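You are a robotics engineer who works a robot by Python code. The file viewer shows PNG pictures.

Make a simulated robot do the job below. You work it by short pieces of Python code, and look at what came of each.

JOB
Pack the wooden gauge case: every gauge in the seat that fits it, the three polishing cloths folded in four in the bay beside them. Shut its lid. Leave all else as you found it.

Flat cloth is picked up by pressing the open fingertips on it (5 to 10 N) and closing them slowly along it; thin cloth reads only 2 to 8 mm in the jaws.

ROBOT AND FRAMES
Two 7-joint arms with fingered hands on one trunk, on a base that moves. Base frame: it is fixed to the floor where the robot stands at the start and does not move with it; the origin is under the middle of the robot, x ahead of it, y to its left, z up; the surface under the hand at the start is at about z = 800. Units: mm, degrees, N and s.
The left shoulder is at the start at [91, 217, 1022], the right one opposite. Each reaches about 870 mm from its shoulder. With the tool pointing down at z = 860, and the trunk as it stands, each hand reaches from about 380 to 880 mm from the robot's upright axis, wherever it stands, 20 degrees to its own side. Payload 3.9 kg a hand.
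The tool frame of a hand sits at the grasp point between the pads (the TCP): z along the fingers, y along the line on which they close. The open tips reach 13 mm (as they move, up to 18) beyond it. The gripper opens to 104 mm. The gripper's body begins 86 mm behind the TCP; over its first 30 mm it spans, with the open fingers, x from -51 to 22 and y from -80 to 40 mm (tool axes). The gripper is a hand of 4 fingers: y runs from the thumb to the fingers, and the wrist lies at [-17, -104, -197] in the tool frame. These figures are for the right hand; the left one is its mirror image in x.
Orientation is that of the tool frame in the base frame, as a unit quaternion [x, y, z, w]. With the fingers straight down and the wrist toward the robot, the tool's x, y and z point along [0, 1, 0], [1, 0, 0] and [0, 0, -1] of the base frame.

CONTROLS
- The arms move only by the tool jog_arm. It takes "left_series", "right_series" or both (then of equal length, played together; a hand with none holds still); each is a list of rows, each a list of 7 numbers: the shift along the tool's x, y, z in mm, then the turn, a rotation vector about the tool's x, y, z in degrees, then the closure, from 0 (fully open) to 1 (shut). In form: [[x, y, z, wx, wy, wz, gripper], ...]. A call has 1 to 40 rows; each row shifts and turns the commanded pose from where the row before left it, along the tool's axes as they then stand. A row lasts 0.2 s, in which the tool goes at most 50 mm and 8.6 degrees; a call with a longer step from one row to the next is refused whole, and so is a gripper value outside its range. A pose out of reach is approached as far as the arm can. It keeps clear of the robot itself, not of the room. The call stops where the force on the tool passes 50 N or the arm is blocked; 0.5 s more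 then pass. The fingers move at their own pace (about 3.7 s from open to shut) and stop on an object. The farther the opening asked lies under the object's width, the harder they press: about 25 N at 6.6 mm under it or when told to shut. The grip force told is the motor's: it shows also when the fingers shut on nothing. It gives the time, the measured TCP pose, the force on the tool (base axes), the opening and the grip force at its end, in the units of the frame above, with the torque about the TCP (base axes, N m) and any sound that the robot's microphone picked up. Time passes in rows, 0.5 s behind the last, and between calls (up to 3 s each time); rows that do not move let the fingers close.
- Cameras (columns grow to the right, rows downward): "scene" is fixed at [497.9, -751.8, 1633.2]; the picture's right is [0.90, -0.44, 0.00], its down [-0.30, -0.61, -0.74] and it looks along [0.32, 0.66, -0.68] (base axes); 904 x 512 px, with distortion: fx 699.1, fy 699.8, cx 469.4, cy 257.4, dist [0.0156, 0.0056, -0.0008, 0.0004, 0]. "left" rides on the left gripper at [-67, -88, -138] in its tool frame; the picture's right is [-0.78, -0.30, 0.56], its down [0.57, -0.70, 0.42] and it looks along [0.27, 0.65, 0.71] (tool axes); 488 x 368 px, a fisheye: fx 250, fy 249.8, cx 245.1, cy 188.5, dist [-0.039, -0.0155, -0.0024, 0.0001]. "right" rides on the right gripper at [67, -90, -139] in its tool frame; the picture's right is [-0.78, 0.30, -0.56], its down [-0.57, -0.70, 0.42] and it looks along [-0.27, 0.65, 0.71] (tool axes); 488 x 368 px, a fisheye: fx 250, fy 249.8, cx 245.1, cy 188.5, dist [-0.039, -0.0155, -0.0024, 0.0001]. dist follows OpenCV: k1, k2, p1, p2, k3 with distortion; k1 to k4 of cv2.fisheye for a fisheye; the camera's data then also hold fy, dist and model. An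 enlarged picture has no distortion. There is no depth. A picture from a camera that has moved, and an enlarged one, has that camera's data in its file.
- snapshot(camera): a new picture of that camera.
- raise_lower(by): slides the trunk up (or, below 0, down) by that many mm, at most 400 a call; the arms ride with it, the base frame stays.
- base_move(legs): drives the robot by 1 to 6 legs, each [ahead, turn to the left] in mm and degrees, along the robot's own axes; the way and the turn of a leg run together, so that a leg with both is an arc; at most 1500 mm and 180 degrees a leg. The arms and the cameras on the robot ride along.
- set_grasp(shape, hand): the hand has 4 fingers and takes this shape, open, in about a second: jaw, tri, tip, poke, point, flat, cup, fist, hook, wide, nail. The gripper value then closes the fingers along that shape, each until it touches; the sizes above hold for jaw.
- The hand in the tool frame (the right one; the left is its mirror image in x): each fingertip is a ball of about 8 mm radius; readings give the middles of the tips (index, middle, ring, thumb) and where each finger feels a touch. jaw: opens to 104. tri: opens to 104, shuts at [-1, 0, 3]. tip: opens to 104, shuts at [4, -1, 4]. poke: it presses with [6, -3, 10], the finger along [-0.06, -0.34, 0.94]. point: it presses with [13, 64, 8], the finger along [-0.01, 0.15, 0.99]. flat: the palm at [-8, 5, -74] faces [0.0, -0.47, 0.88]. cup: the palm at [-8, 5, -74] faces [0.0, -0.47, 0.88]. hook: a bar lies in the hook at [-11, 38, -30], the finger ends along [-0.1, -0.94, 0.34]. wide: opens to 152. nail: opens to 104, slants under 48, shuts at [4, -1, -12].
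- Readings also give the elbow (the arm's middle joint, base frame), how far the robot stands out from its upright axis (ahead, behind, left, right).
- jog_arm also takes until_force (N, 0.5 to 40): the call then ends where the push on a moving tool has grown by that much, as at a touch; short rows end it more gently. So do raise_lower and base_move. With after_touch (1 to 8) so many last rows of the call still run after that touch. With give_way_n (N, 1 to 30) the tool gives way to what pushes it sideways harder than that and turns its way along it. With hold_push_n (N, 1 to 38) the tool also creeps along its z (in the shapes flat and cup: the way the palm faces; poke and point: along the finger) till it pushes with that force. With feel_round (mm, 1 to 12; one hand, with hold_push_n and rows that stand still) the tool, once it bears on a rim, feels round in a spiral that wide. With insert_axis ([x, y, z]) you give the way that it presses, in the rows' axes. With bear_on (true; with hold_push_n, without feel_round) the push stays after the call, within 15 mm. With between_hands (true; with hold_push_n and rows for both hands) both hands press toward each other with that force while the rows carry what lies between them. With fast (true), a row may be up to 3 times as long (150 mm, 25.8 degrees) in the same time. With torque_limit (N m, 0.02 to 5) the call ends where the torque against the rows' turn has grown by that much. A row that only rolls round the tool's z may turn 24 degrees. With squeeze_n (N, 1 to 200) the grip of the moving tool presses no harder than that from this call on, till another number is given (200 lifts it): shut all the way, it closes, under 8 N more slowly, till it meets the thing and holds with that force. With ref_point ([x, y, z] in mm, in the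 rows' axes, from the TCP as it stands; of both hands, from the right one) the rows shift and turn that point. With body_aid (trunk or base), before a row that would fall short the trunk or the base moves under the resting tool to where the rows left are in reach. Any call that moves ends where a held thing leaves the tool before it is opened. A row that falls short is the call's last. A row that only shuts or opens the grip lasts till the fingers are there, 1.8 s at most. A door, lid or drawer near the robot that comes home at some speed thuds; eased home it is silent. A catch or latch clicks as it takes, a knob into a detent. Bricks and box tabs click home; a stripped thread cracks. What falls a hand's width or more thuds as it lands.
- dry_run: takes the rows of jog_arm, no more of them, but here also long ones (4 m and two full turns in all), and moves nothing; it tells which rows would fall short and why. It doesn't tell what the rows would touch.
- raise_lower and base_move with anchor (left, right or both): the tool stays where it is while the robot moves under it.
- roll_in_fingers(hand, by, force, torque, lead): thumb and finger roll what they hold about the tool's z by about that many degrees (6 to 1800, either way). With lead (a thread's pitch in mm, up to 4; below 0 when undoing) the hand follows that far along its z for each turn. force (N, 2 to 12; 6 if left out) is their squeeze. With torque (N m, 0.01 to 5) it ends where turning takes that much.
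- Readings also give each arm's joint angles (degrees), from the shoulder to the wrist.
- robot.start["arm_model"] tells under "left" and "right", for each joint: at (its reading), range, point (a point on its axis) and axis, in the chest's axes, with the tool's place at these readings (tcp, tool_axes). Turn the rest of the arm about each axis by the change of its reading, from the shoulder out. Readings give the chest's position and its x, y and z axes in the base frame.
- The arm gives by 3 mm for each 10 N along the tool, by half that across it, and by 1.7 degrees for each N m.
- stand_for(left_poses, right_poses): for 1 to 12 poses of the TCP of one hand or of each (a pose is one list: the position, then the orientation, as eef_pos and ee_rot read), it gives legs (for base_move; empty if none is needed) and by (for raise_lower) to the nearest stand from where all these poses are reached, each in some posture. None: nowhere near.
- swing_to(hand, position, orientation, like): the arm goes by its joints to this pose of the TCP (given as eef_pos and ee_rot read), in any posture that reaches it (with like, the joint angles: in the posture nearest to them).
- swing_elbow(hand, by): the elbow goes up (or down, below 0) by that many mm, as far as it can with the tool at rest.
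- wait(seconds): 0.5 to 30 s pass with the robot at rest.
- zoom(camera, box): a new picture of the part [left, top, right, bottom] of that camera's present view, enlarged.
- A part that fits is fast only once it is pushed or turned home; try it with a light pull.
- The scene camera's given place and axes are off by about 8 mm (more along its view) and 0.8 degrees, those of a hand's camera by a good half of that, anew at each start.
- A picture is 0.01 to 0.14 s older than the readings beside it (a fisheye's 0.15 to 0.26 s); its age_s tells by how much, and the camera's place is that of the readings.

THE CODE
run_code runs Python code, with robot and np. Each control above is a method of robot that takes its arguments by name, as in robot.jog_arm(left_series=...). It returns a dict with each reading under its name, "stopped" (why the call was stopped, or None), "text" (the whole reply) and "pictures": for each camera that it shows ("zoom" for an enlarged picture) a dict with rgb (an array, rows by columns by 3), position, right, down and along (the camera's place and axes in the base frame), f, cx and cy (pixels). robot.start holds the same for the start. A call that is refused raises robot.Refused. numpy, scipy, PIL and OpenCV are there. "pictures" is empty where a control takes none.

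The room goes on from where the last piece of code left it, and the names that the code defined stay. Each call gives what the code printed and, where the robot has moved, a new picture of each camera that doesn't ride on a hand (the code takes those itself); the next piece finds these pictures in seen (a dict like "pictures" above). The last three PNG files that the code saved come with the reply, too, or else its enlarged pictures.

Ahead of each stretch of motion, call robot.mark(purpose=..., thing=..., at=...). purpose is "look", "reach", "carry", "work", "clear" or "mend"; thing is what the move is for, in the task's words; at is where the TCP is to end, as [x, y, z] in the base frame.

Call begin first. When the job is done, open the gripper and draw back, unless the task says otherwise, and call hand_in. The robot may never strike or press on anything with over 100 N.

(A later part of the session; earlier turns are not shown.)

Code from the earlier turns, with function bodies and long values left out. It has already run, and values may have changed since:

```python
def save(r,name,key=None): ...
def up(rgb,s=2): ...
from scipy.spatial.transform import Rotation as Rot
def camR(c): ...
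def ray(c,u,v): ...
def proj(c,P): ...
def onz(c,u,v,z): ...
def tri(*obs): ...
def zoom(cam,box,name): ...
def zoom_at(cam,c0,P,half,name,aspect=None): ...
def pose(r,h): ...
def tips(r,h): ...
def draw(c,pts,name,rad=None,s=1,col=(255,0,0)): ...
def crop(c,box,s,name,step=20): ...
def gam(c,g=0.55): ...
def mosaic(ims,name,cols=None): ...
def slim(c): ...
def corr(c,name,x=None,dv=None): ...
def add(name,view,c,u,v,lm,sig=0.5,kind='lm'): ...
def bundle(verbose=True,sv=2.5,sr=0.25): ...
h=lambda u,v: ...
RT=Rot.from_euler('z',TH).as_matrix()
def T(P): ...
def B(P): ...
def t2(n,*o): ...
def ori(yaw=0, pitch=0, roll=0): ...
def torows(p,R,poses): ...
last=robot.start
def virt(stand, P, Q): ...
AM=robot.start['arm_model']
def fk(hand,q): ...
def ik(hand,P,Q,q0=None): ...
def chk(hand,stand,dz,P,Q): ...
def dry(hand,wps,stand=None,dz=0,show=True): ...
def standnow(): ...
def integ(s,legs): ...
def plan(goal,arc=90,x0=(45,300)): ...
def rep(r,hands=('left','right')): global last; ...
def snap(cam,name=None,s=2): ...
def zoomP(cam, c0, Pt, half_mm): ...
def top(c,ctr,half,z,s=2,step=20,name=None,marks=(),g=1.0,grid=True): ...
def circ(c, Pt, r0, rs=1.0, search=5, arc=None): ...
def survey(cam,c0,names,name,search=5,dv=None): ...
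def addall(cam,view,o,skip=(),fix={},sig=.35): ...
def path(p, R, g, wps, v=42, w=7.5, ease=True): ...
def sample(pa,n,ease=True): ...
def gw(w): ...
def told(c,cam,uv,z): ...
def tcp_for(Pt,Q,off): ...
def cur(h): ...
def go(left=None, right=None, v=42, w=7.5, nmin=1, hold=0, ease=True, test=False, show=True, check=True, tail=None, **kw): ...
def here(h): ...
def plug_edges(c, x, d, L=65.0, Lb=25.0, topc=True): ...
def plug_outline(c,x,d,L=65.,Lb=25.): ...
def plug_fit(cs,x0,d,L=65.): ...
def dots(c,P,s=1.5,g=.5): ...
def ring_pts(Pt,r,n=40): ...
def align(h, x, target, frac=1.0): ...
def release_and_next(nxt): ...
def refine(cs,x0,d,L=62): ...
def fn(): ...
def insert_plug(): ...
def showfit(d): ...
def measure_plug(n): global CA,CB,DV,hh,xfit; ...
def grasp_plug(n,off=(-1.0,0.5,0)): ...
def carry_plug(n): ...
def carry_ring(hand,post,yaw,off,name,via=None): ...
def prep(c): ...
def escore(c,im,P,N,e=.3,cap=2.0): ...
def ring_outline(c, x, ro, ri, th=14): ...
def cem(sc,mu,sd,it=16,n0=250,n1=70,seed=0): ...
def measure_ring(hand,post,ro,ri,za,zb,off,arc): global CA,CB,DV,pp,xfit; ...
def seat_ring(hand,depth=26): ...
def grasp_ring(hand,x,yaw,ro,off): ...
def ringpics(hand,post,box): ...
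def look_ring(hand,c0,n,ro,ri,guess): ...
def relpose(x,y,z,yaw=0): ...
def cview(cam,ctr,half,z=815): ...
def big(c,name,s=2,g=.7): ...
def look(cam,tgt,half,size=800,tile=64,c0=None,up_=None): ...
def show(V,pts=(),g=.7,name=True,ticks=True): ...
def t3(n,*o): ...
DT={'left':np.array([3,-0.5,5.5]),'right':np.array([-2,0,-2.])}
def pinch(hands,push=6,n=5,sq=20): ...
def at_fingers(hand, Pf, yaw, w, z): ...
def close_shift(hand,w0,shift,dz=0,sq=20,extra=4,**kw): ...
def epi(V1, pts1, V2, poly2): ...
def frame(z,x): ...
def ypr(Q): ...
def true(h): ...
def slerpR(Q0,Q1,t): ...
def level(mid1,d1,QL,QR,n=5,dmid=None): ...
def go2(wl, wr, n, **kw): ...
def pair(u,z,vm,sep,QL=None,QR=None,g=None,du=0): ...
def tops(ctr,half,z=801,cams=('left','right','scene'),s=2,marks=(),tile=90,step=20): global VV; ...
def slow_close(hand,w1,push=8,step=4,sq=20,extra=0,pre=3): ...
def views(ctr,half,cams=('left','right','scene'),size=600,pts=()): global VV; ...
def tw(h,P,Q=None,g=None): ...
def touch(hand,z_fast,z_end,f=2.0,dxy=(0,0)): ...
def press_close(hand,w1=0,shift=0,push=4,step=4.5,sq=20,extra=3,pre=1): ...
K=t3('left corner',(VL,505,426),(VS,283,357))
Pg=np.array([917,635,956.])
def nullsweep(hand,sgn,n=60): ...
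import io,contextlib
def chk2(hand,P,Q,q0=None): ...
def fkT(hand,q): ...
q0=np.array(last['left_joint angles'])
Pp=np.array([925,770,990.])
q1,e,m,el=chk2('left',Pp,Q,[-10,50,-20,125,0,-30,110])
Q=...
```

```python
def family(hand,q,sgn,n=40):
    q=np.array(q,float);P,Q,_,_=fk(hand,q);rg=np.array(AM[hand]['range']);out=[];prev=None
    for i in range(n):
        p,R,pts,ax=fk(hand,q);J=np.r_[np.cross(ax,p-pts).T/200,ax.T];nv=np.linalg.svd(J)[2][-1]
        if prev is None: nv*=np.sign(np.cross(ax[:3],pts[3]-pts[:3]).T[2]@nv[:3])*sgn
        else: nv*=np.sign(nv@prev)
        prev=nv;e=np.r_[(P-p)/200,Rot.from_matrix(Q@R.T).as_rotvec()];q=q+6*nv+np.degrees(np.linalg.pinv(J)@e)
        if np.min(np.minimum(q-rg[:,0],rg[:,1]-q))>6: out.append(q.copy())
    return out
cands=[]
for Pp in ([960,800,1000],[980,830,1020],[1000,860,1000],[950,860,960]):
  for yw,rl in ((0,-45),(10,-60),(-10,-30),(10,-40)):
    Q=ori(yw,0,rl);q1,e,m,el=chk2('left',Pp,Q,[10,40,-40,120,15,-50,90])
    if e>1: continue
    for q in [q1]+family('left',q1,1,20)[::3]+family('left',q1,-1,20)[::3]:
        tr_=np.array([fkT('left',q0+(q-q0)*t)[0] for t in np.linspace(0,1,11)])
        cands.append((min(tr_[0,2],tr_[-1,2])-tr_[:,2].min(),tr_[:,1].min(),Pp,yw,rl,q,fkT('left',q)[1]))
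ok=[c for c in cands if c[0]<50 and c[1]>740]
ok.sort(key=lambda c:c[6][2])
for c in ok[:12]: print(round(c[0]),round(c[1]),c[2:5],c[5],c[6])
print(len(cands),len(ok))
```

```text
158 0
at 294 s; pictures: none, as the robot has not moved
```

```python
def quiet(f,*a,**k):
    s=io.StringIO()
    with contextlib.redirect_stdout(s): r=f(*a,**k)
    return r,s.getvalue()
Q=ori(22,0,-70);zt_=T(Q[:,2])
for via,Qv in [([1000,760,1000],ori(-20,0,-10)),([1040,740,1020],ori(0,0,-15)),([1040,760,1060],ori(15,0,-10)),([1060,760,1000],ori(10,20,-20)),([1000,760,1000],ori(10,0,0)),([1080,740,1000],ori(0,0,-40)),([1060,760,950],ori(20,0,-20))]:
    ok,tx=quiet(go,left=[tw('left',via,Qv),tw('left',[940,725,985],slerpR(Qv,Q,.6)),tw('left',Pg-zt_*50,Q),tw('left',Pg,Q)],test=True,v=35)
    print(via,ypr(Qv),ok,tx[:140].strip())
```

```text
[1000, 760, 1000] [-20.  -0. -10.] False 18 rows: ['left hand would fall short: row 13, 14, 15, 16, 17, 18 (row 13: joint 3, 7 at its end (1 is at the shoulder); short by 5.0 mm and
[1040, 740, 1020] [  0.  -0. -15.] False 16 rows: ['left hand would fall short: row 12, 13, 14, 15, 16 (row 12: joint 3, 7 at its end (1 is at the shoulder); short by 16.0 mm and 6.
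[1040, 760, 1060] [ 15.  -0. -10.] False 17 rows: ['left hand would fall short: row 7, 8, 13, 14, 15, 16, 17 (row 7: the arm would meet the other arm; short by 10.0 mm and 8.0 degre
[1060, 760, 1000] [ 10.  20. -20.] False 16 rows: ['left hand would fall short: row 12, 13, 14, 15, 16 (row 12: joint 3, 7 at its end (1 is at the shoulder); short by 25.0 mm and 8.
[1000, 760, 1000] [10. -0.  0.] False 19 rows: ['left hand would fall short: row 7, 8, 15, 16, 17, 18, 19 (row 7: the arm would meet the other arm; short by 7.0 mm and 5.0 degree
[1080, 740, 1000] [  0.  -0. -40.] False 16 rows: ['left hand would fall short: row 8, 9, 10, 11, 12, 13, 14, 15, 16 (row 8: joint 3 at its end (1 is at the shoulder); short by 8.0
[1060, 760, 950] [ 20.  -0. -20.] False 17 rows: ['left hand would fall short: row 13, 14, 15, 16, 17 (row 13: joint 3, 4, 7 at its end (1 is at the shoulder); short by 15.0 mm and
at 294 s; pictures: scene
```

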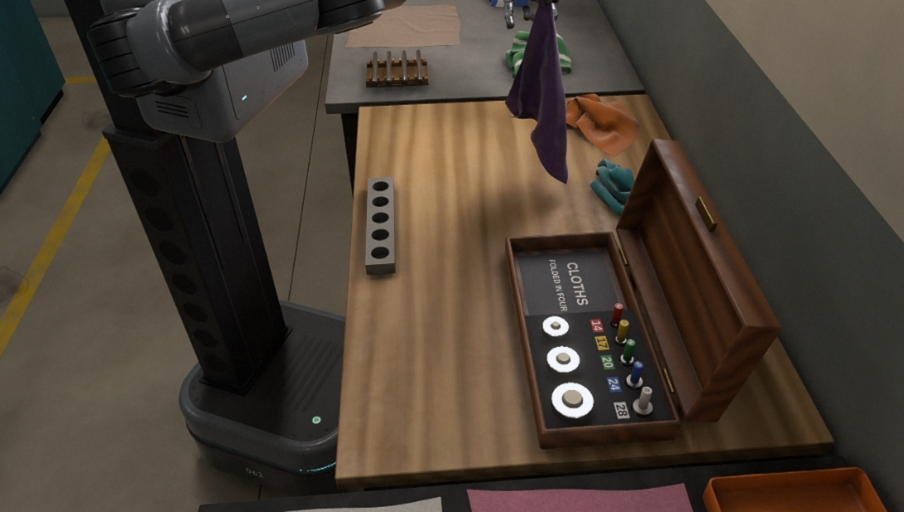

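```python
a=snap('scene',fn()); b=snap('left',fn()); c=snap('right',fn())
```

```text
at 294 s; pictures: p098.png, p099.png, p100.png
```

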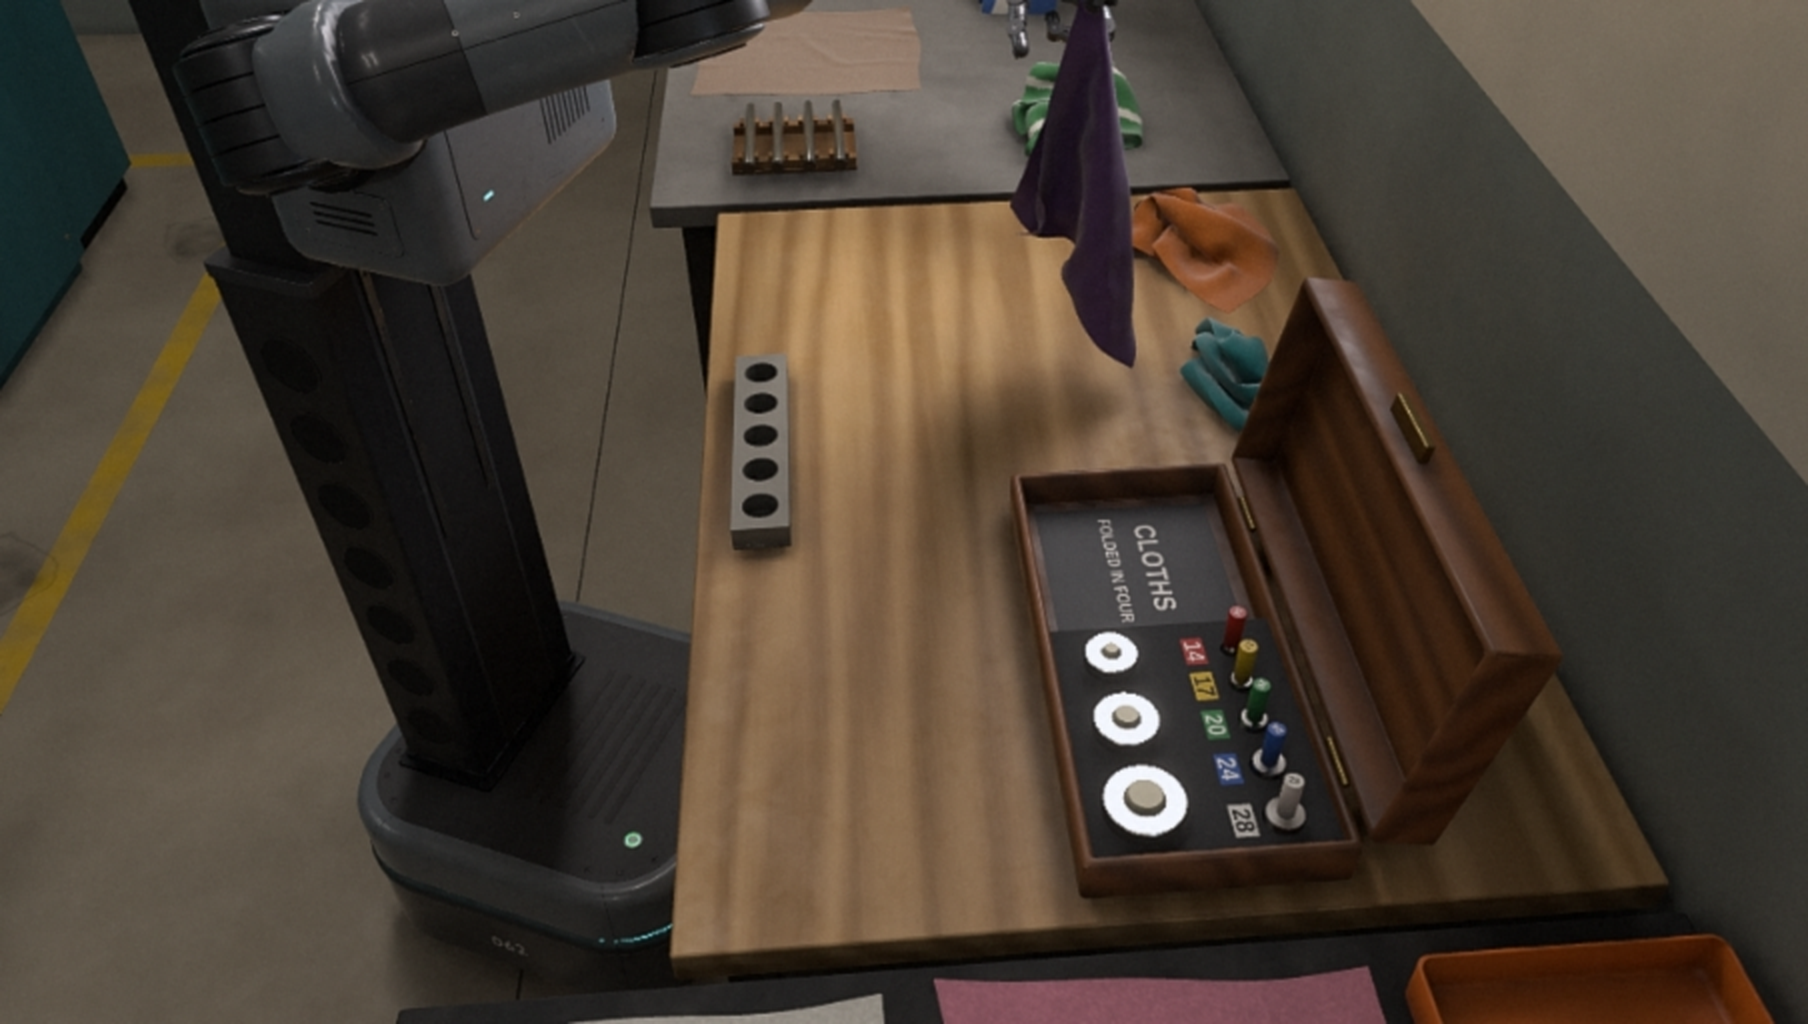

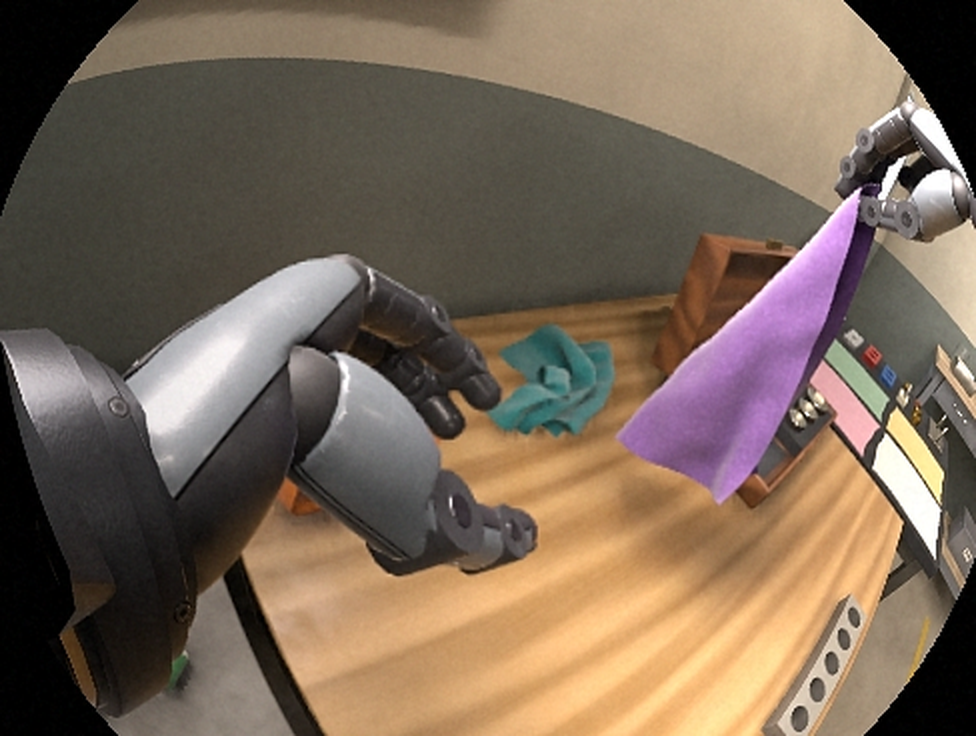

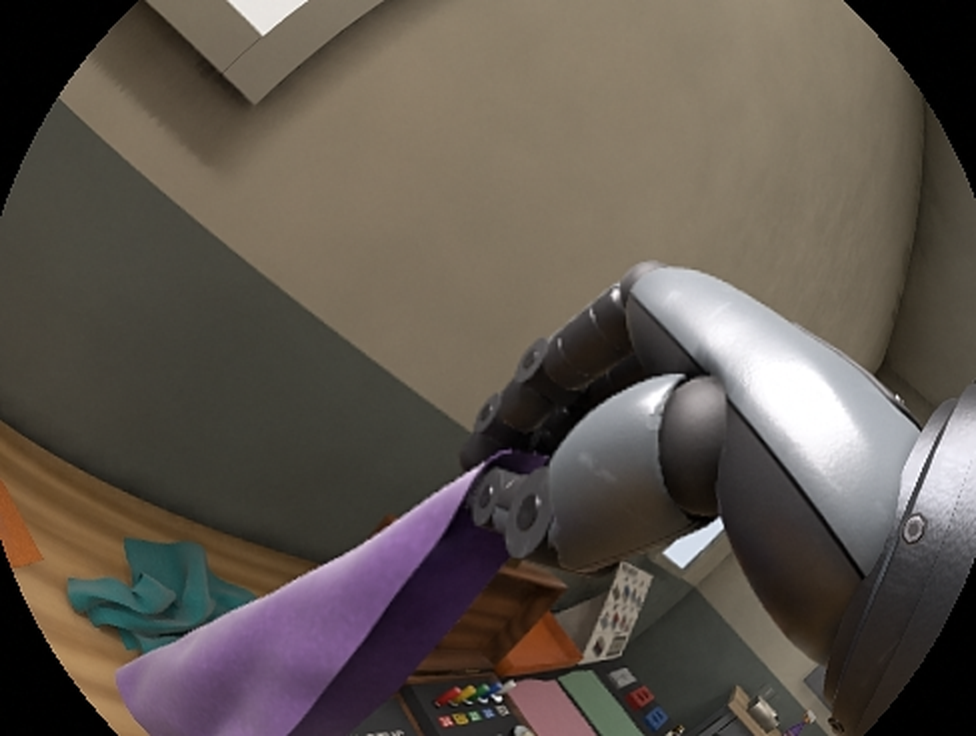

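```python
print(Pg,K)
views([915,640,960],70,pts=[K,Pg])
for Q_ in [(10,-15,-70),(15,-15,-70),(22,-20,-70),(10,-10,-60),(20,-10,-50),(20,0,-45),(15,-15,-55)]:
    Q=ori(*Q_);zt_=T(Q[:,2])
    print(Q_,go(left=[tw('left',[955,745,1000],slerpR(cur('left')[1],Q,.45)),tw('left',Pg-zt_*48,Q),tw('left',Pg,Q)],v=25,test=True))
```

```text
[917. 635. 956.] [907.4 659.1 951.6]
11 rows: ['every row is in reach']
(10, -15, -70) True
11 rows: ['left hand would fall short: row 8, 10 (row 8: joint 4, 5 at its end (1 is at the shoulder); short by 5.0 mm and 1.0 degrees; another posture of the arm reaches the last pose; with body_aid the robot looks for a place from which the rows are in reach)']
(15, -15, -70) False
11 rows: ['left hand would fall short: row 8 (row 8: joint 4, 5 at its end (1 is at the shoulder); short by 26.0 mm and 8.0 degrees; another posture of the arm reaches the last pose; with body_aid the robot looks for a place from which the rows are in reach)']
(22, -20, -70) False
11 rows: ['every row is in reach']
(10, -10, -60) True
11 rows: ['left hand would fall short: row 8, 9, 11 (row 8: joint 2, 4, 5 at its end (1 is at the shoulder); short by 24.0 mm and 6.0 degrees; another posture of the arm reaches the last pose; with body_aid the robot looks for a place from which the rows are in reach)']
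(20, -10, -50) False
12 rows: ['left hand would fall short: row 8, 9, 10 (row 8: joint 2, 4, 5 at its end (1 is at the shoulder); short by 23.0 mm and 4.0 degrees; another posture of the arm reaches the last pose; with body_aid the robot looks for a place from which the rows are in reach)']
(20, 0, -45) False
11 rows: ['left hand would fall short: row 10, 11 (row 10: joint 3, 7 at its end (1 is at the shoulder); short by 12.0 mm and 0.0 degrees; another posture of the arm reaches the last pose; with body_aid the robot looks for a place from which the rows are in reach)']
(15, -15, -55) False
at 294 s; pictures: scene, p101.png
```

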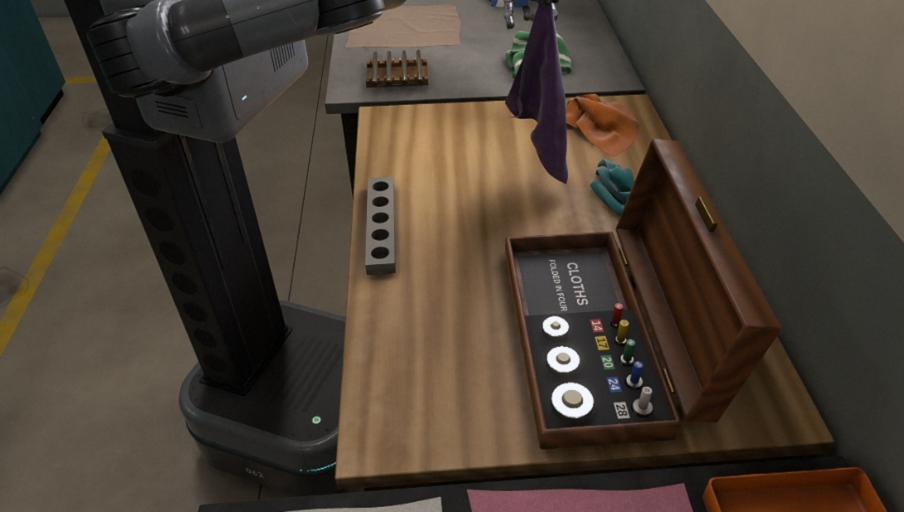

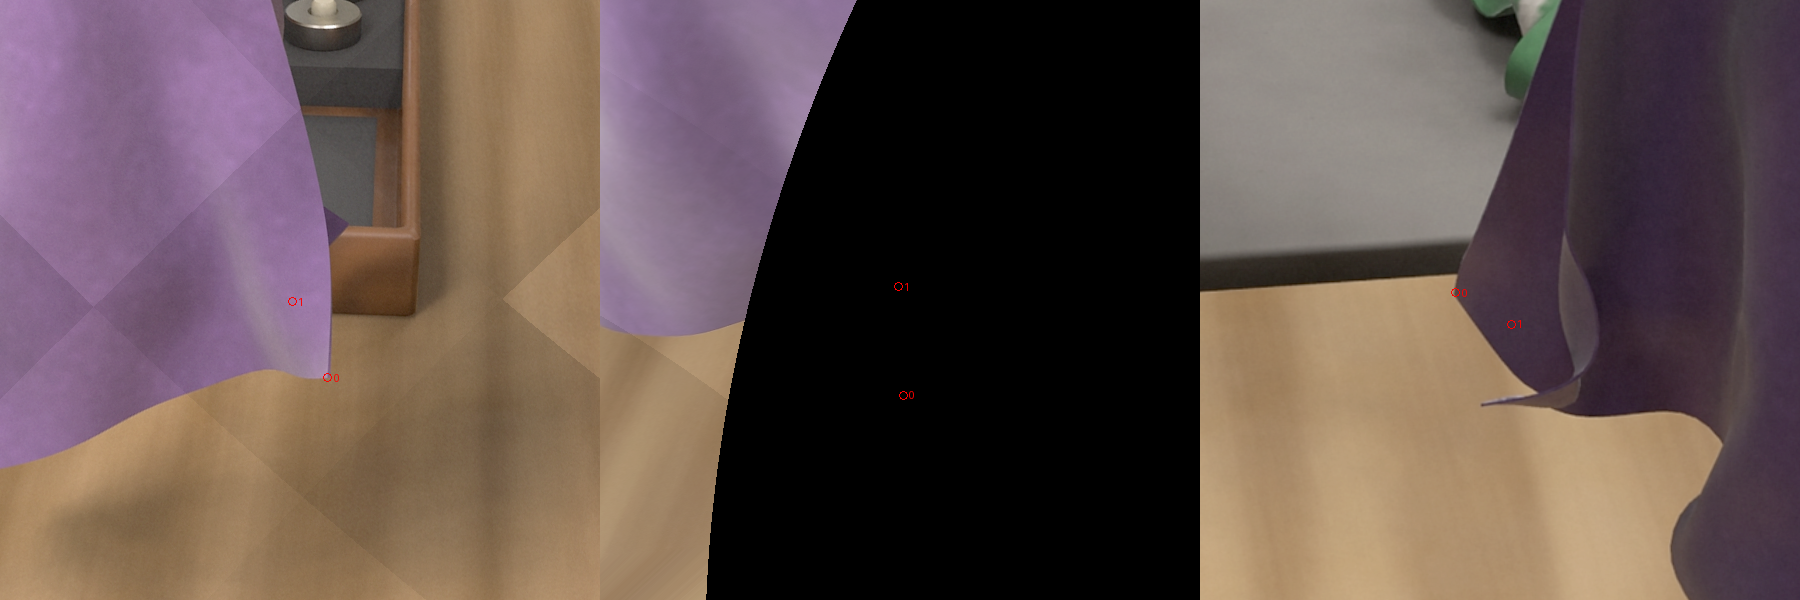

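```python
Q=ori(10,-12,-66);zt_=T(Q[:,2]);print(T(Q[:,0]),T(Q[:,1]),zt_)
ok=go(left=[tw('left',[955,745,1000],slerpR(cur('left')[1],Q,.45)),tw('left',Pg-zt_*48,Q,gw(33)),tw('left',Pg,Q)],v=25,test=True)
if not ok: Q=ori(10,-15,-70);zt_=T(Q[:,2])
robot.mark(purpose='reach',thing='purple polishing cloth, second corner',at=B(Pg).tolist())
go(left=[tw('left',[955,745,1000],slerpR(cur('left')[1],Q,.45)),tw('left',Pg-zt_*48,Q,gw(33))],v=25)
print(last['left_joint angles'],last['left_elbow'])
go(left=[tw('left',Pg,Q)],v=12,test=True)
views([915,645,960],60,cams=('left','scene'),size=800,pts=[K,Pg,true('left')])
```

```text
[-0.3  0.4 -0.9] [ 1.   0.2 -0.2] [ 0.1 -0.9 -0.4]
11 rows: ['every row is in reach']
t=296.1 stopped: None
  left T [915.8 676.9 977.2] ypr [  9.9 -12.1 -65.8] F [ 0.1  0.  -1.9] w 32.9 gf 0.2 {}
[47.7, 120.1, -72.0, 143.5, 164.3, 16.5, 20.1] [972.9, 749.0, 1294.9]
5 rows: ['every row is in reach']
at 296 s; pictures: scene, p102.png
```

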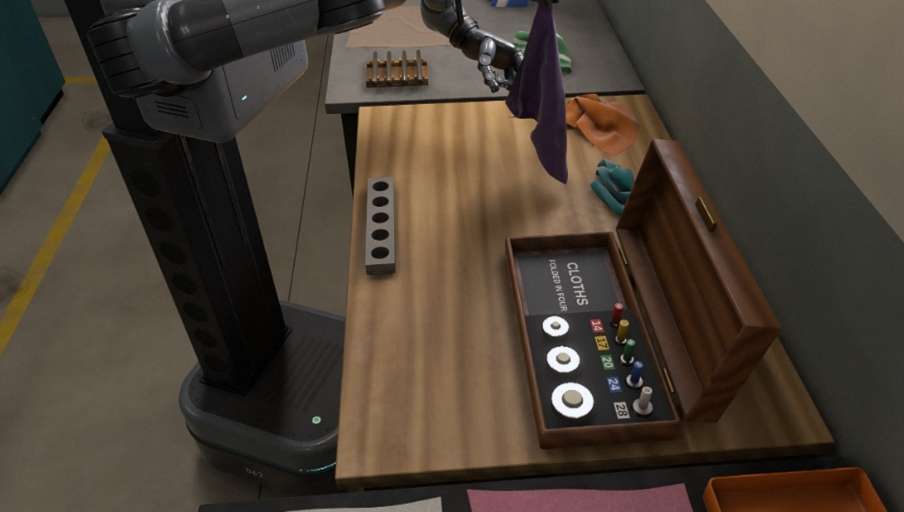

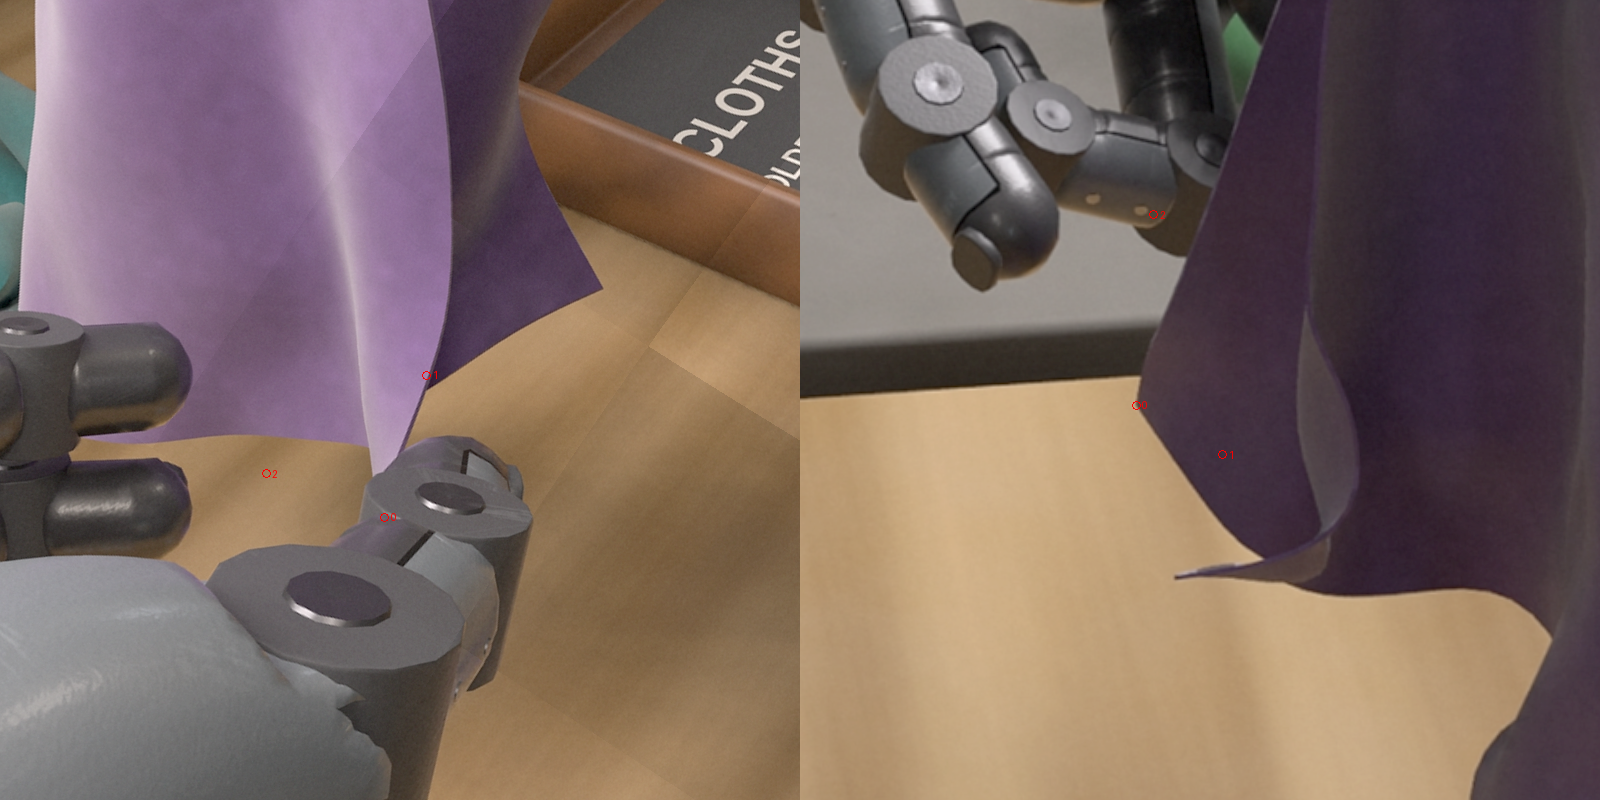

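```python
Pg2=Pg+[1.5,0,1]
go(left=[tw('left',Pg2,Q)],v=12)
views([918,638,958],55,cams=('left','scene'),size=800,pts=[K,true('left')])
```

```text
t=297.8 stopped: None
  left T [921.4 633.6 958.5] ypr [ 10.3 -12.2 -65.8] F [ 0.2  0.2 -1.6] w 33.7 gf 0.2 {}
at 298 s; pictures: scene, p103.png
```

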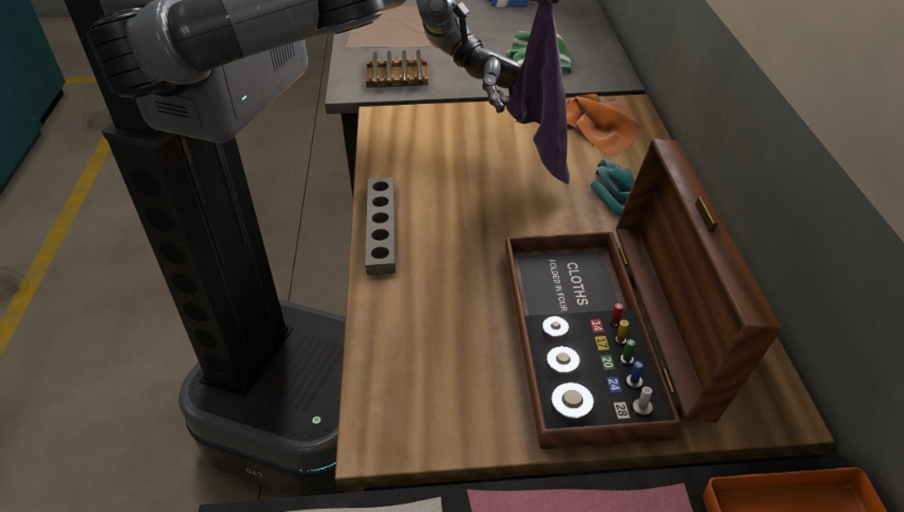

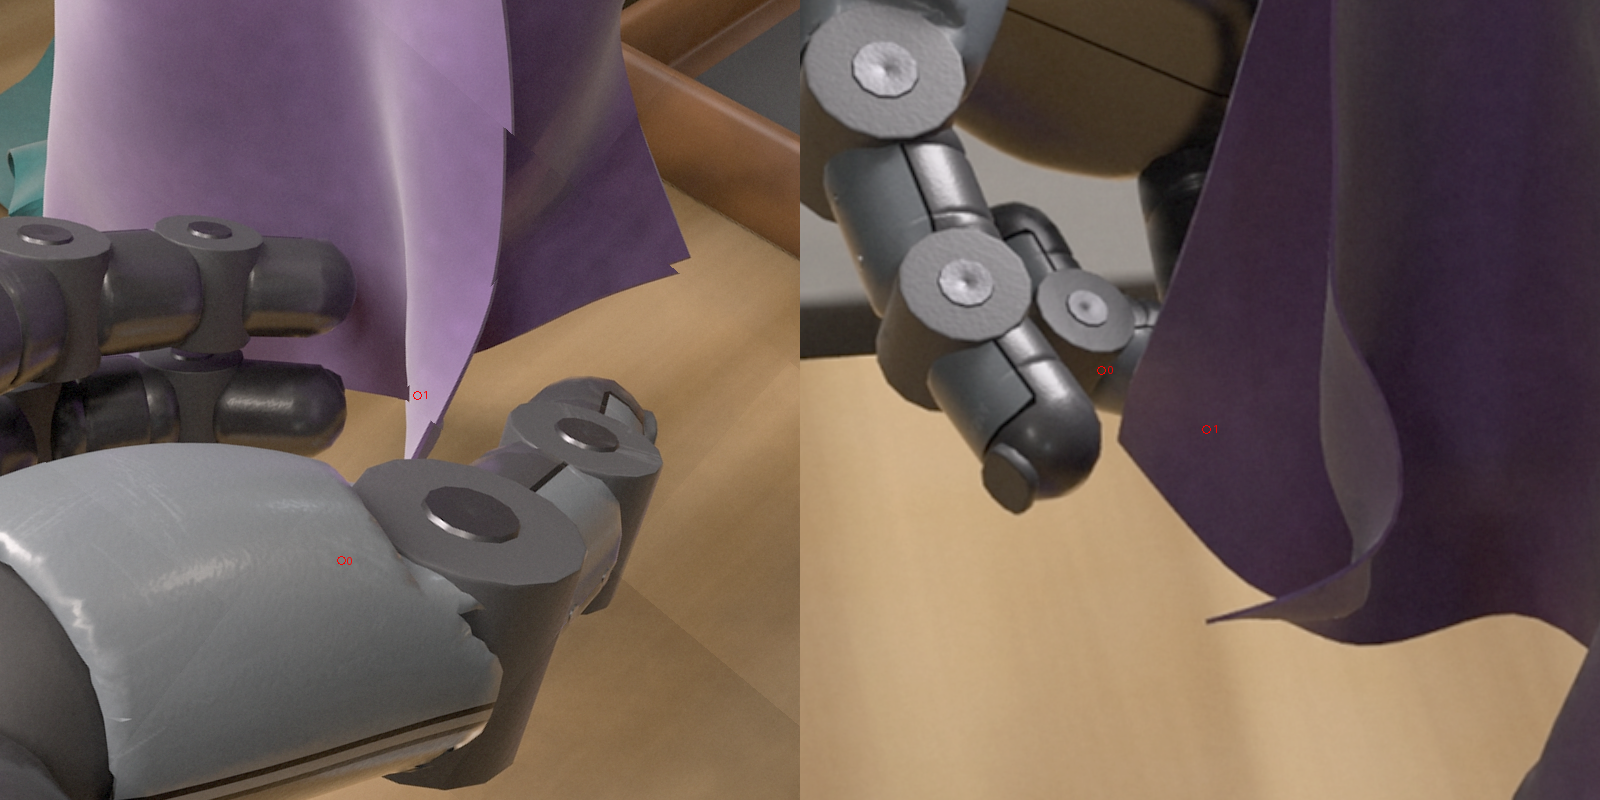

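```python
robot.mark(purpose='work',thing='pinch the purple cloth\'s second corner',at=B(Pg2).tolist())
close_shift('left',33,-4,dz=5)
print(last['left_fingertips'])
views(true('left'),55,cams=('left','scene'),size=800,pts=[true('left')])
```

```text
t=300.9 stopped: None
  left T [917.8 629.3 958.2] ypr [ 10.3 -12.1 -65.8] F [ 0.6  0.2 -0.6] w 0.0 gf 20.2 {'left_mean force': [0.38, 0.2, -1.41]}
[[-7.0, 4.1, 3.9], [10.9, -0.8, 4.6], [30.3, -7.2, -56.4], [1.9, -8.4, 2.8]]
at 301 s; pictures: scene, p104.png
```

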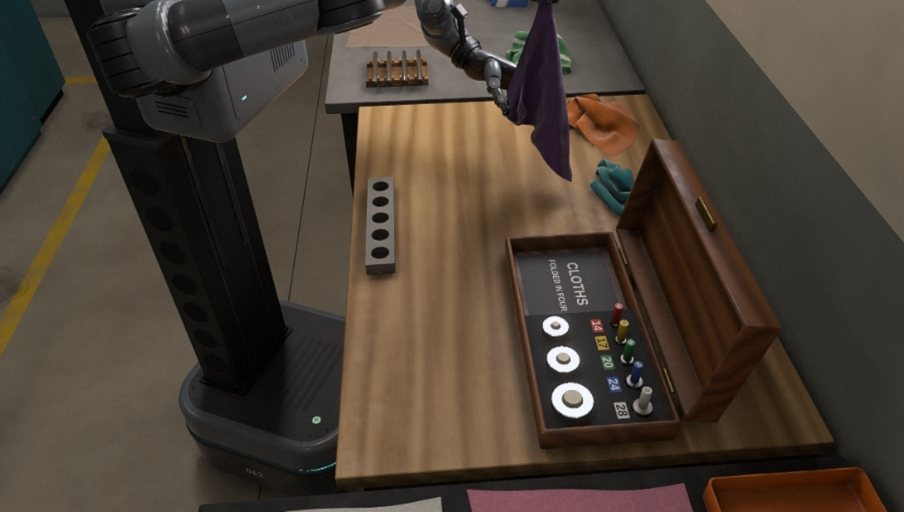

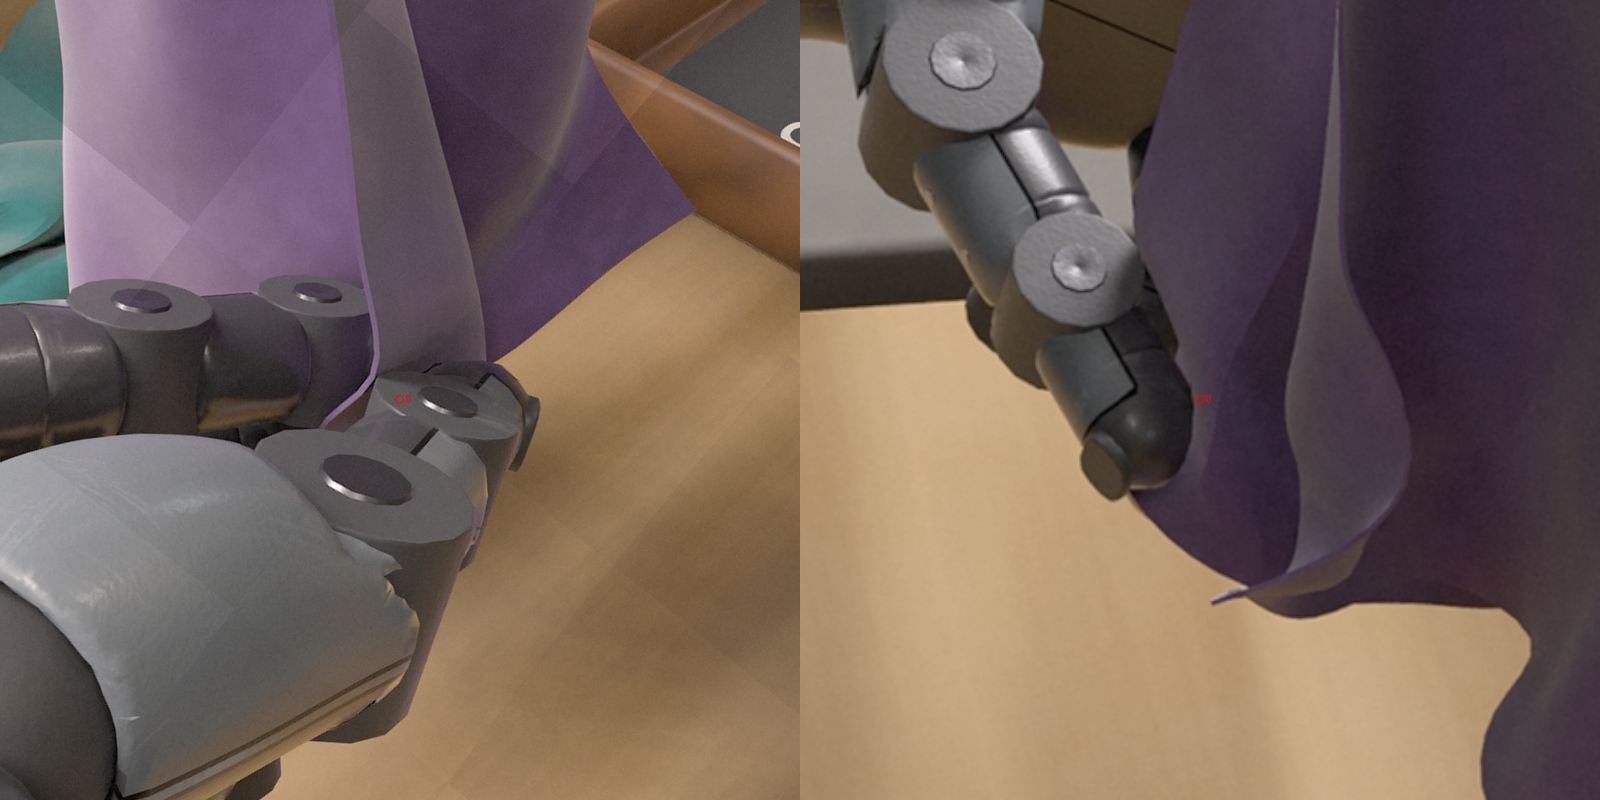

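```python
print(np.linalg.norm(true('left')-true('right')))
wl,wr=level([850,690,1075],[0,-208,0],ori(-15),ori(15,0,5))
if go2(wl,wr,16,test=True):
    robot.mark(purpose='work',thing='spread the purple cloth between both hands',at=B([850,690,1075]).tolist())
    go2(wl,wr,16)
    print(last['left_joint angles'],last['right_joint angles'])
    views([850,690,960],170,size=600)
```

```text
216.19308837385194
['left hand would fall short: row 4, 5, 6, 7, 8, 9, 10, 11, 12, 13, 14, 15 (row 4: joint 4, 5 at its end (1 is at the shoulder); short by 5.0 mm and 1.0 degrees; another posture of the arm reaches the last pose; with body_aid the robot looks for a place from which the rows are in reach)']
at 301 s; pictures: scene
```

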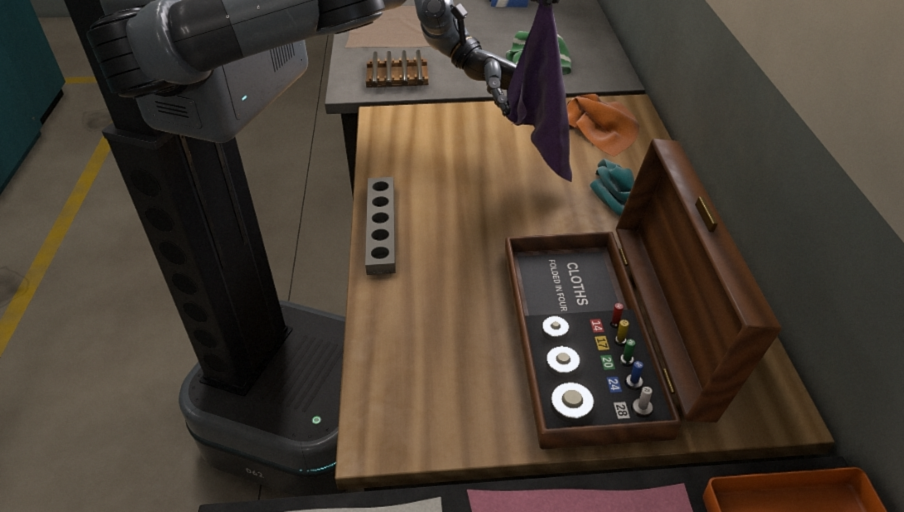

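```python
def level2(mid1,d1,QL,QR,n=6,eL=1.,eR=1.,em=1.,bump=(0,0,0),slack=12):
    l,r_=true('left'),true('right');m0=(l+r_)/2;d0=r_-l;L0_=np.linalg.norm(d0);L1_=np.linalg.norm(d1)
    QL0,QR0=cur('left')[1],cur('right')[1];wl=[];wr=[]
    for k in range(1,n+1):
        t=k/n;d=(1-t)*d0/L0_+t*np.array(d1)/L1_;d*=((1-t)*L0_+t*L1_-slack*np.sin(np.pi*t))/np.linalg.norm(d);s=t**em
        m=(1-s)*m0+s*np.array(mid1)+np.array(bump)*np.sin(np.pi*t)
        wl.append((m-d/2+DT['left'],slerpR(QL0,QL,t**eL),None));wr.append((m+d/2+DT['right'],slerpR(QR0,QR,t**eR),None))
    return wl,wr
for mid,eL,em,bump,QL in [([860,690,1075],.6,2,(0,0,0),ori(-15)),([860,690,1075],.6,2,(30,0,0),ori(-15)),([880,690,1075],.6,2.5,(40,-20,0),ori(-15)),([860,670,1075],.5,2.5,(20,-20,0),ori(-15)),([860,690,1075],1,3,(40,0,0),ori(-15)),([900,690,1075],.6,2,(30,0,0),ori(-15))]:
    wl,wr=level2(mid,[0,-208,0],QL,ori(15,0,5),eL=eL,em=em,bump=bump)
    try: print(mid,eL,em,bump,go2(wl,wr,18,test=True))
    except Exception as e: print(e)
```

```text
['left hand would fall short: row 6, 7, 9, 11, 13, 14, 15, 16, 17, 18 (row 6: joint 2, 5 at its end (1 is at the shoulder); short by 6.0 mm and 6.0 degrees; the last pose is in reach with the trunk moved by -50.0 mm; with body_aid the robot looks for a place from which the rows are in reach)']
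[860, 690, 1075] 0.6 2 (0, 0, 0) False
['left hand would fall short: row 6, 8, 10, 12, 14, 15, 16, 17 (row 6: joint 2, 5 at its end (1 is at the shoulder); short by 8.0 mm and 6.0 degrees; the last pose is in reach with the trunk moved by -50.0 mm; with body_aid the robot looks for a place from which the rows are in reach)']
[860, 690, 1075] 0.6 2 (30, 0, 0) False
['left hand would fall short: row 5, 6, 7, 8, 10, 12, 14, 16, 17 (row 5: joint 2, 5 at its end (1 is at the shoulder); short by 5.0 mm and 5.0 degrees; the last pose is in reach with the trunk moved by -100.0 mm; with body_aid the robot looks for a place from which the rows are in reach)']
[880, 690, 1075] 0.6 2.5 (40, -20, 0) False
['left hand would fall short: row 5, 6, 7, 8, 10, 12, 14, 16, 17, 18 (row 5: joint 2, 5 at its end (1 is at the shoulder); short by 3.0 mm and 6.0 degrees; the last pose is in reach with the trunk moved by -100.0 mm; with body_aid the robot looks for a place from which the rows are in reach)']
[860, 670, 1075] 0.5 2.5 (20, -20, 0) False
['left hand would fall short: row 8, 9, 10, 11, 12, 13, 14, 15, 16, 18 (row 8: joint 2, 5 at its end (1 is at the shoulder); short by 13.0 mm and 5.0 degrees; the last pose is in reach with the trunk moved by -50.0 mm; with body_aid the robot looks for a place from which the rows are in reach)']
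[860, 690, 1075] 1 3 (40, 0, 0) False
['left hand would fall short: row 6, 8, 10, 12, 14, 15, 16, 17 (row 6: joint 2, 5 at its end (1 is at the shoulder); short by 7.0 mm and 5.0 degrees; the last pose is in reach with the trunk moved by -100.0 mm; with body_aid the robot looks for a place from which the rows are in reach)']
[900, 690, 1075] 0.6 2 (30, 0, 0) False
at 301 s; pictures: scene
```

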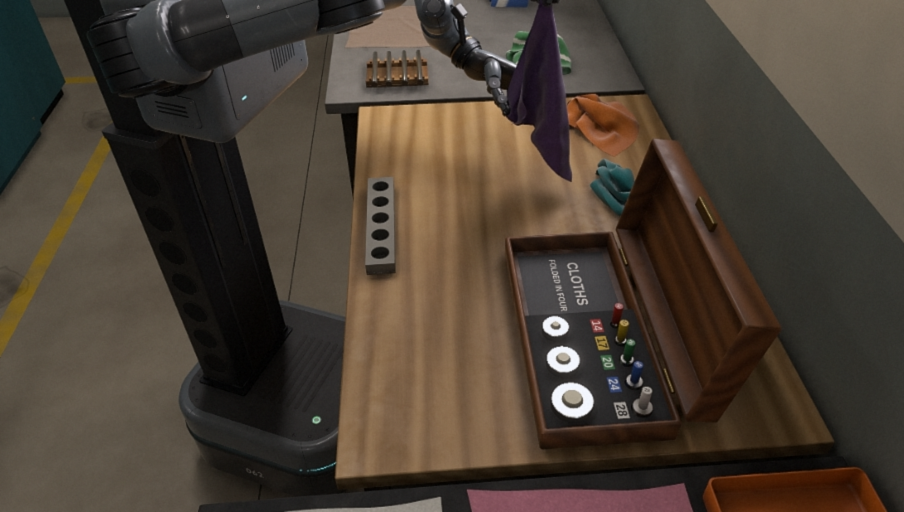

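```python
def fkP(hand,q):
    s0=standnow();Rs=RT@Rot.from_euler('z',s0[2],degrees=True).as_matrix();o=np.array(last['chest position'])
    p,R,pts,_=fk(hand,q);return T(Rs@p+o),Rs@R
qn=np.array(last['left_joint angles']);print(qn,fkP('left',qn)[0],ypr(fkP('left',qn)[1]),here('left'))
for q0 in [None,[90,100,-70,120,120,-70,20],[60,110,-60,130,130,-60,30]]:
    q1,e,m,el=chk2('left',np.array([860,794,1075])+DT['left'],ori(-15),q0);print(q1,e,m,el)
    for t in np.linspace(0,1,7):
        P_,R_=fkP('left',qn+(q1-qn)*t);print('   ',P_,ypr(R_))
```

```text
[-41.8 124.5  18.2 137.5 164.2  30.   31.1] [917.3 628.7 958.7] [ 10.1 -12.1 -65.8] [917.8 629.3 958.2]
[ 44.5 147.  -38.4 144.  116.2 -42.   37. ] 50.75715316342842 2.842170943040401e-14 [ 527.4 1009.1 1380.5]
    [917.3 628.7 958.7] [ 10.1 -12.1 -65.8]
    [896.  608.3 976.8] [ -3.7  -8.7 -59.6]
    [882.  613.1 990.6] [-14.2  -6.6 -49.8]
    [ 879.   639.3 1005.4] [-20.9  -6.2 -37.9]
    [ 885.   681.8 1026.5] [-23.3  -6.6 -25.2]
    [ 894.1  735.4 1056.1] [-21.7  -6.9 -12.9]
    [ 898.7  795.4 1091.7] [-16.7  -6.1  -2. ]
[ 44.5 147.  -38.4 144.  116.2 -42.   37. ] 50.75715316283413 2.842170943040401e-14 [ 527.4 1009.1 1380.5]
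    [917.3 628.7 958.7] [ 10.1 -12.1 -65.8]
    [896.  608.3 976.8] [ -3.7  -8.7 -59.6]
    [882.  613.1 990.6] [-14.2  -6.6 -49.8]
    [ 879.   639.3 1005.4] [-20.9  -6.2 -37.9]
    [ 885.   681.8 1026.5] [-23.3  -6.6 -25.2]
    [ 894.1  735.4 1056.1] [-21.7  -6.9 -12.9]
    [ 898.7  795.4 1091.7] [-16.7  -6.1  -2. ]
[ 44.5 147.  -38.4 144.  116.2 -42.   37. ] 50.7571531629651 2.842170943040401e-14 [ 527.4 1009.1 1380.5]
    [917.3 628.7 958.7] [ 10.1 -12.1 -65.8]
    [896.  608.3 976.8] [ -3.7  -8.7 -59.6]
    [882.  613.1 990.6] [-14.2  -6.6 -49.8]
    [ 879.   639.3 1005.4] [-20.9  -6.2 -37.9]
    [ 885.   681.8 1026.5] [-23.3  -6.6 -25.2]
    [ 894.1  735.4 1056.1] [-21.7  -6.9 -12.9]
    [ 898.7  795.4 1091.7] [-16.7  -6.1  -2. ]
at 301 s; pictures: none, as the robot has not moved
```

```python
print(standnow())
for vm in (690,640,600,560):
  for u in (860,900):
    for yawL in (-15,-30):
        q1,e,m,el=chk2('left',np.array([u,vm+104,1075])+DT['left'],ori(yawL),[60,100,-50,120,100,-70,40])
        q2,e2,m2,el2=chk2('right',np.array([u,vm-104,1075])+DT['right'],ori(10,0,5),last['right_joint angles'])
        print(vm,u,yawL,q1,'%.0f %.0f'%(e,m),el,'|',q2,'%.0f %.0f'%(e2,m2))
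```

```text
[380.9 635.9 -24.3]
690 860 -15 [-66.   86.1  79.2 144.   85.3 -69.9  48.6] 34 0 [ 567.7 1094.  1233.4] | [ 99.7  40.4 -78.  119.7  68.6 -64.5  76.4] 0 24
690 860 -30 [ 51.8 147.  -46.4 144.  125.8 -39.3  12.7] 35 0 [ 516.5 1021.3 1365.8] | [ 99.7  40.4 -78.  119.7  68.6 -64.5  76.4] 0 24
690 900 -15 [ 38.8 147.  -37.6 144.  107.8 -35.6  43.2] 22 0 [ 537.8 1001.4 1388.5] | [100.2  36.3 -78.8 110.6  70.3 -62.4  71.3] 0 33
690 900 -30 [ 45.1 147.  -43.7 144.  119.6 -32.3  17.7] 7 0 [ 526.9 1011.8 1377.6] | [100.2  36.3 -78.8 110.6  70.3 -62.4  71.3] 0 33
640 860 -15 [ 29.4 147.  -18.9 144.  114.8 -40.1  50. ] 49 0 [ 554.7  982.  1404.7] | [ 93.2  47.5 -73.9 122.7  68.6 -65.4  69.8] 0 21
640 860 -30 [ 35.6 147.  -26.8 144.  126.7 -34.4  23.2] 37 0 [ 542.7  993.2 1396. ] | [ 93.2  47.5 -73.9 122.7  68.6 -65.4  69.8] 0 21
640 900 -15 [ 25.8 147.  -20.9 144.  104.7 -34.5  56.1] 21 0 [ 563.4  978.1 1407. ] | [ 96.2  43.5 -76.9 113.7  71.  -61.9  65.8] 0 30
640 900 -30 [ 31.  147.  -26.8 144.  117.4 -28.5  29.6] 9 0 [ 552.6  987.1 1400.8] | [ 96.2  43.5 -76.9 113.7  71.  -61.9  65.8] 0 30
600 860 -15 [ 19.2 147.   -5.2 144.  110.3 -40.3  62.1] 43 0 [ 576.2  963.6 1415.3] | [ 87.3  52.4 -69.4 124.1  69.2 -66.3  63.7] 0 20
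600 860 -30 [ 25.1 147.  -13.  144.  122.2 -32.5  35.2] 34 0 [ 563.5  974.2 1409.8] | [ 87.3  52.4 -69.4 124.1  69.2 -66.3  63.7] 0 20
600 900 -15 [ 17.  147.   -9.2 144.   99.8 -35.1  67.3] 15 0 [ 582.8  962.3 1415. ] | [ 92.8  48.8 -74.9 115.1  72.1 -61.4  60.8] 0 29
600 900 -30 [ 21.6 147.  -15.1 144.  111.2 -27.   42. ] 7 0 [ 572.3  970.4 1411.3] | [ 92.8  48.8 -74.9 115.1  72.1 -61.4  60.8] 0 29
560 860 -15 [  28.2   57.1   -6.3  144.    54.5 -115.    62.2] 32 0 [ 756.7  957.4 1054.8] | [ 81.6  56.8 -64.6 124.6  70.4 -66.9  57.3] 0 19
560 860 -30 [-66.  107.8  79.5 144.   81.3 -62.1  58.6] 15 0 [ 656.5 1048.4 1278.5] | [ 81.6  56.8 -64.6 124.6  70.4 -66.9  57.3] 0 19
560 900 -15 [  24.3   54.2   -4.6  144.    47.4 -113.3   57.5] 0 0 [ 744.9  957.  1035.6] | [ 89.5  53.6 -72.6 115.7  73.8 -60.9  55.2] 0 28
560 900 -30 [-33.9 108.4  46.3 141.2  80.2 -59.8  57. ] 0 3 [ 664.5 1046.4 1273.2] | [ 89.5  53.6 -72.6 115.7  73.8 -60.9  55.2] 0 28
at 301 s; pictures: none, as the robot has not moved
```

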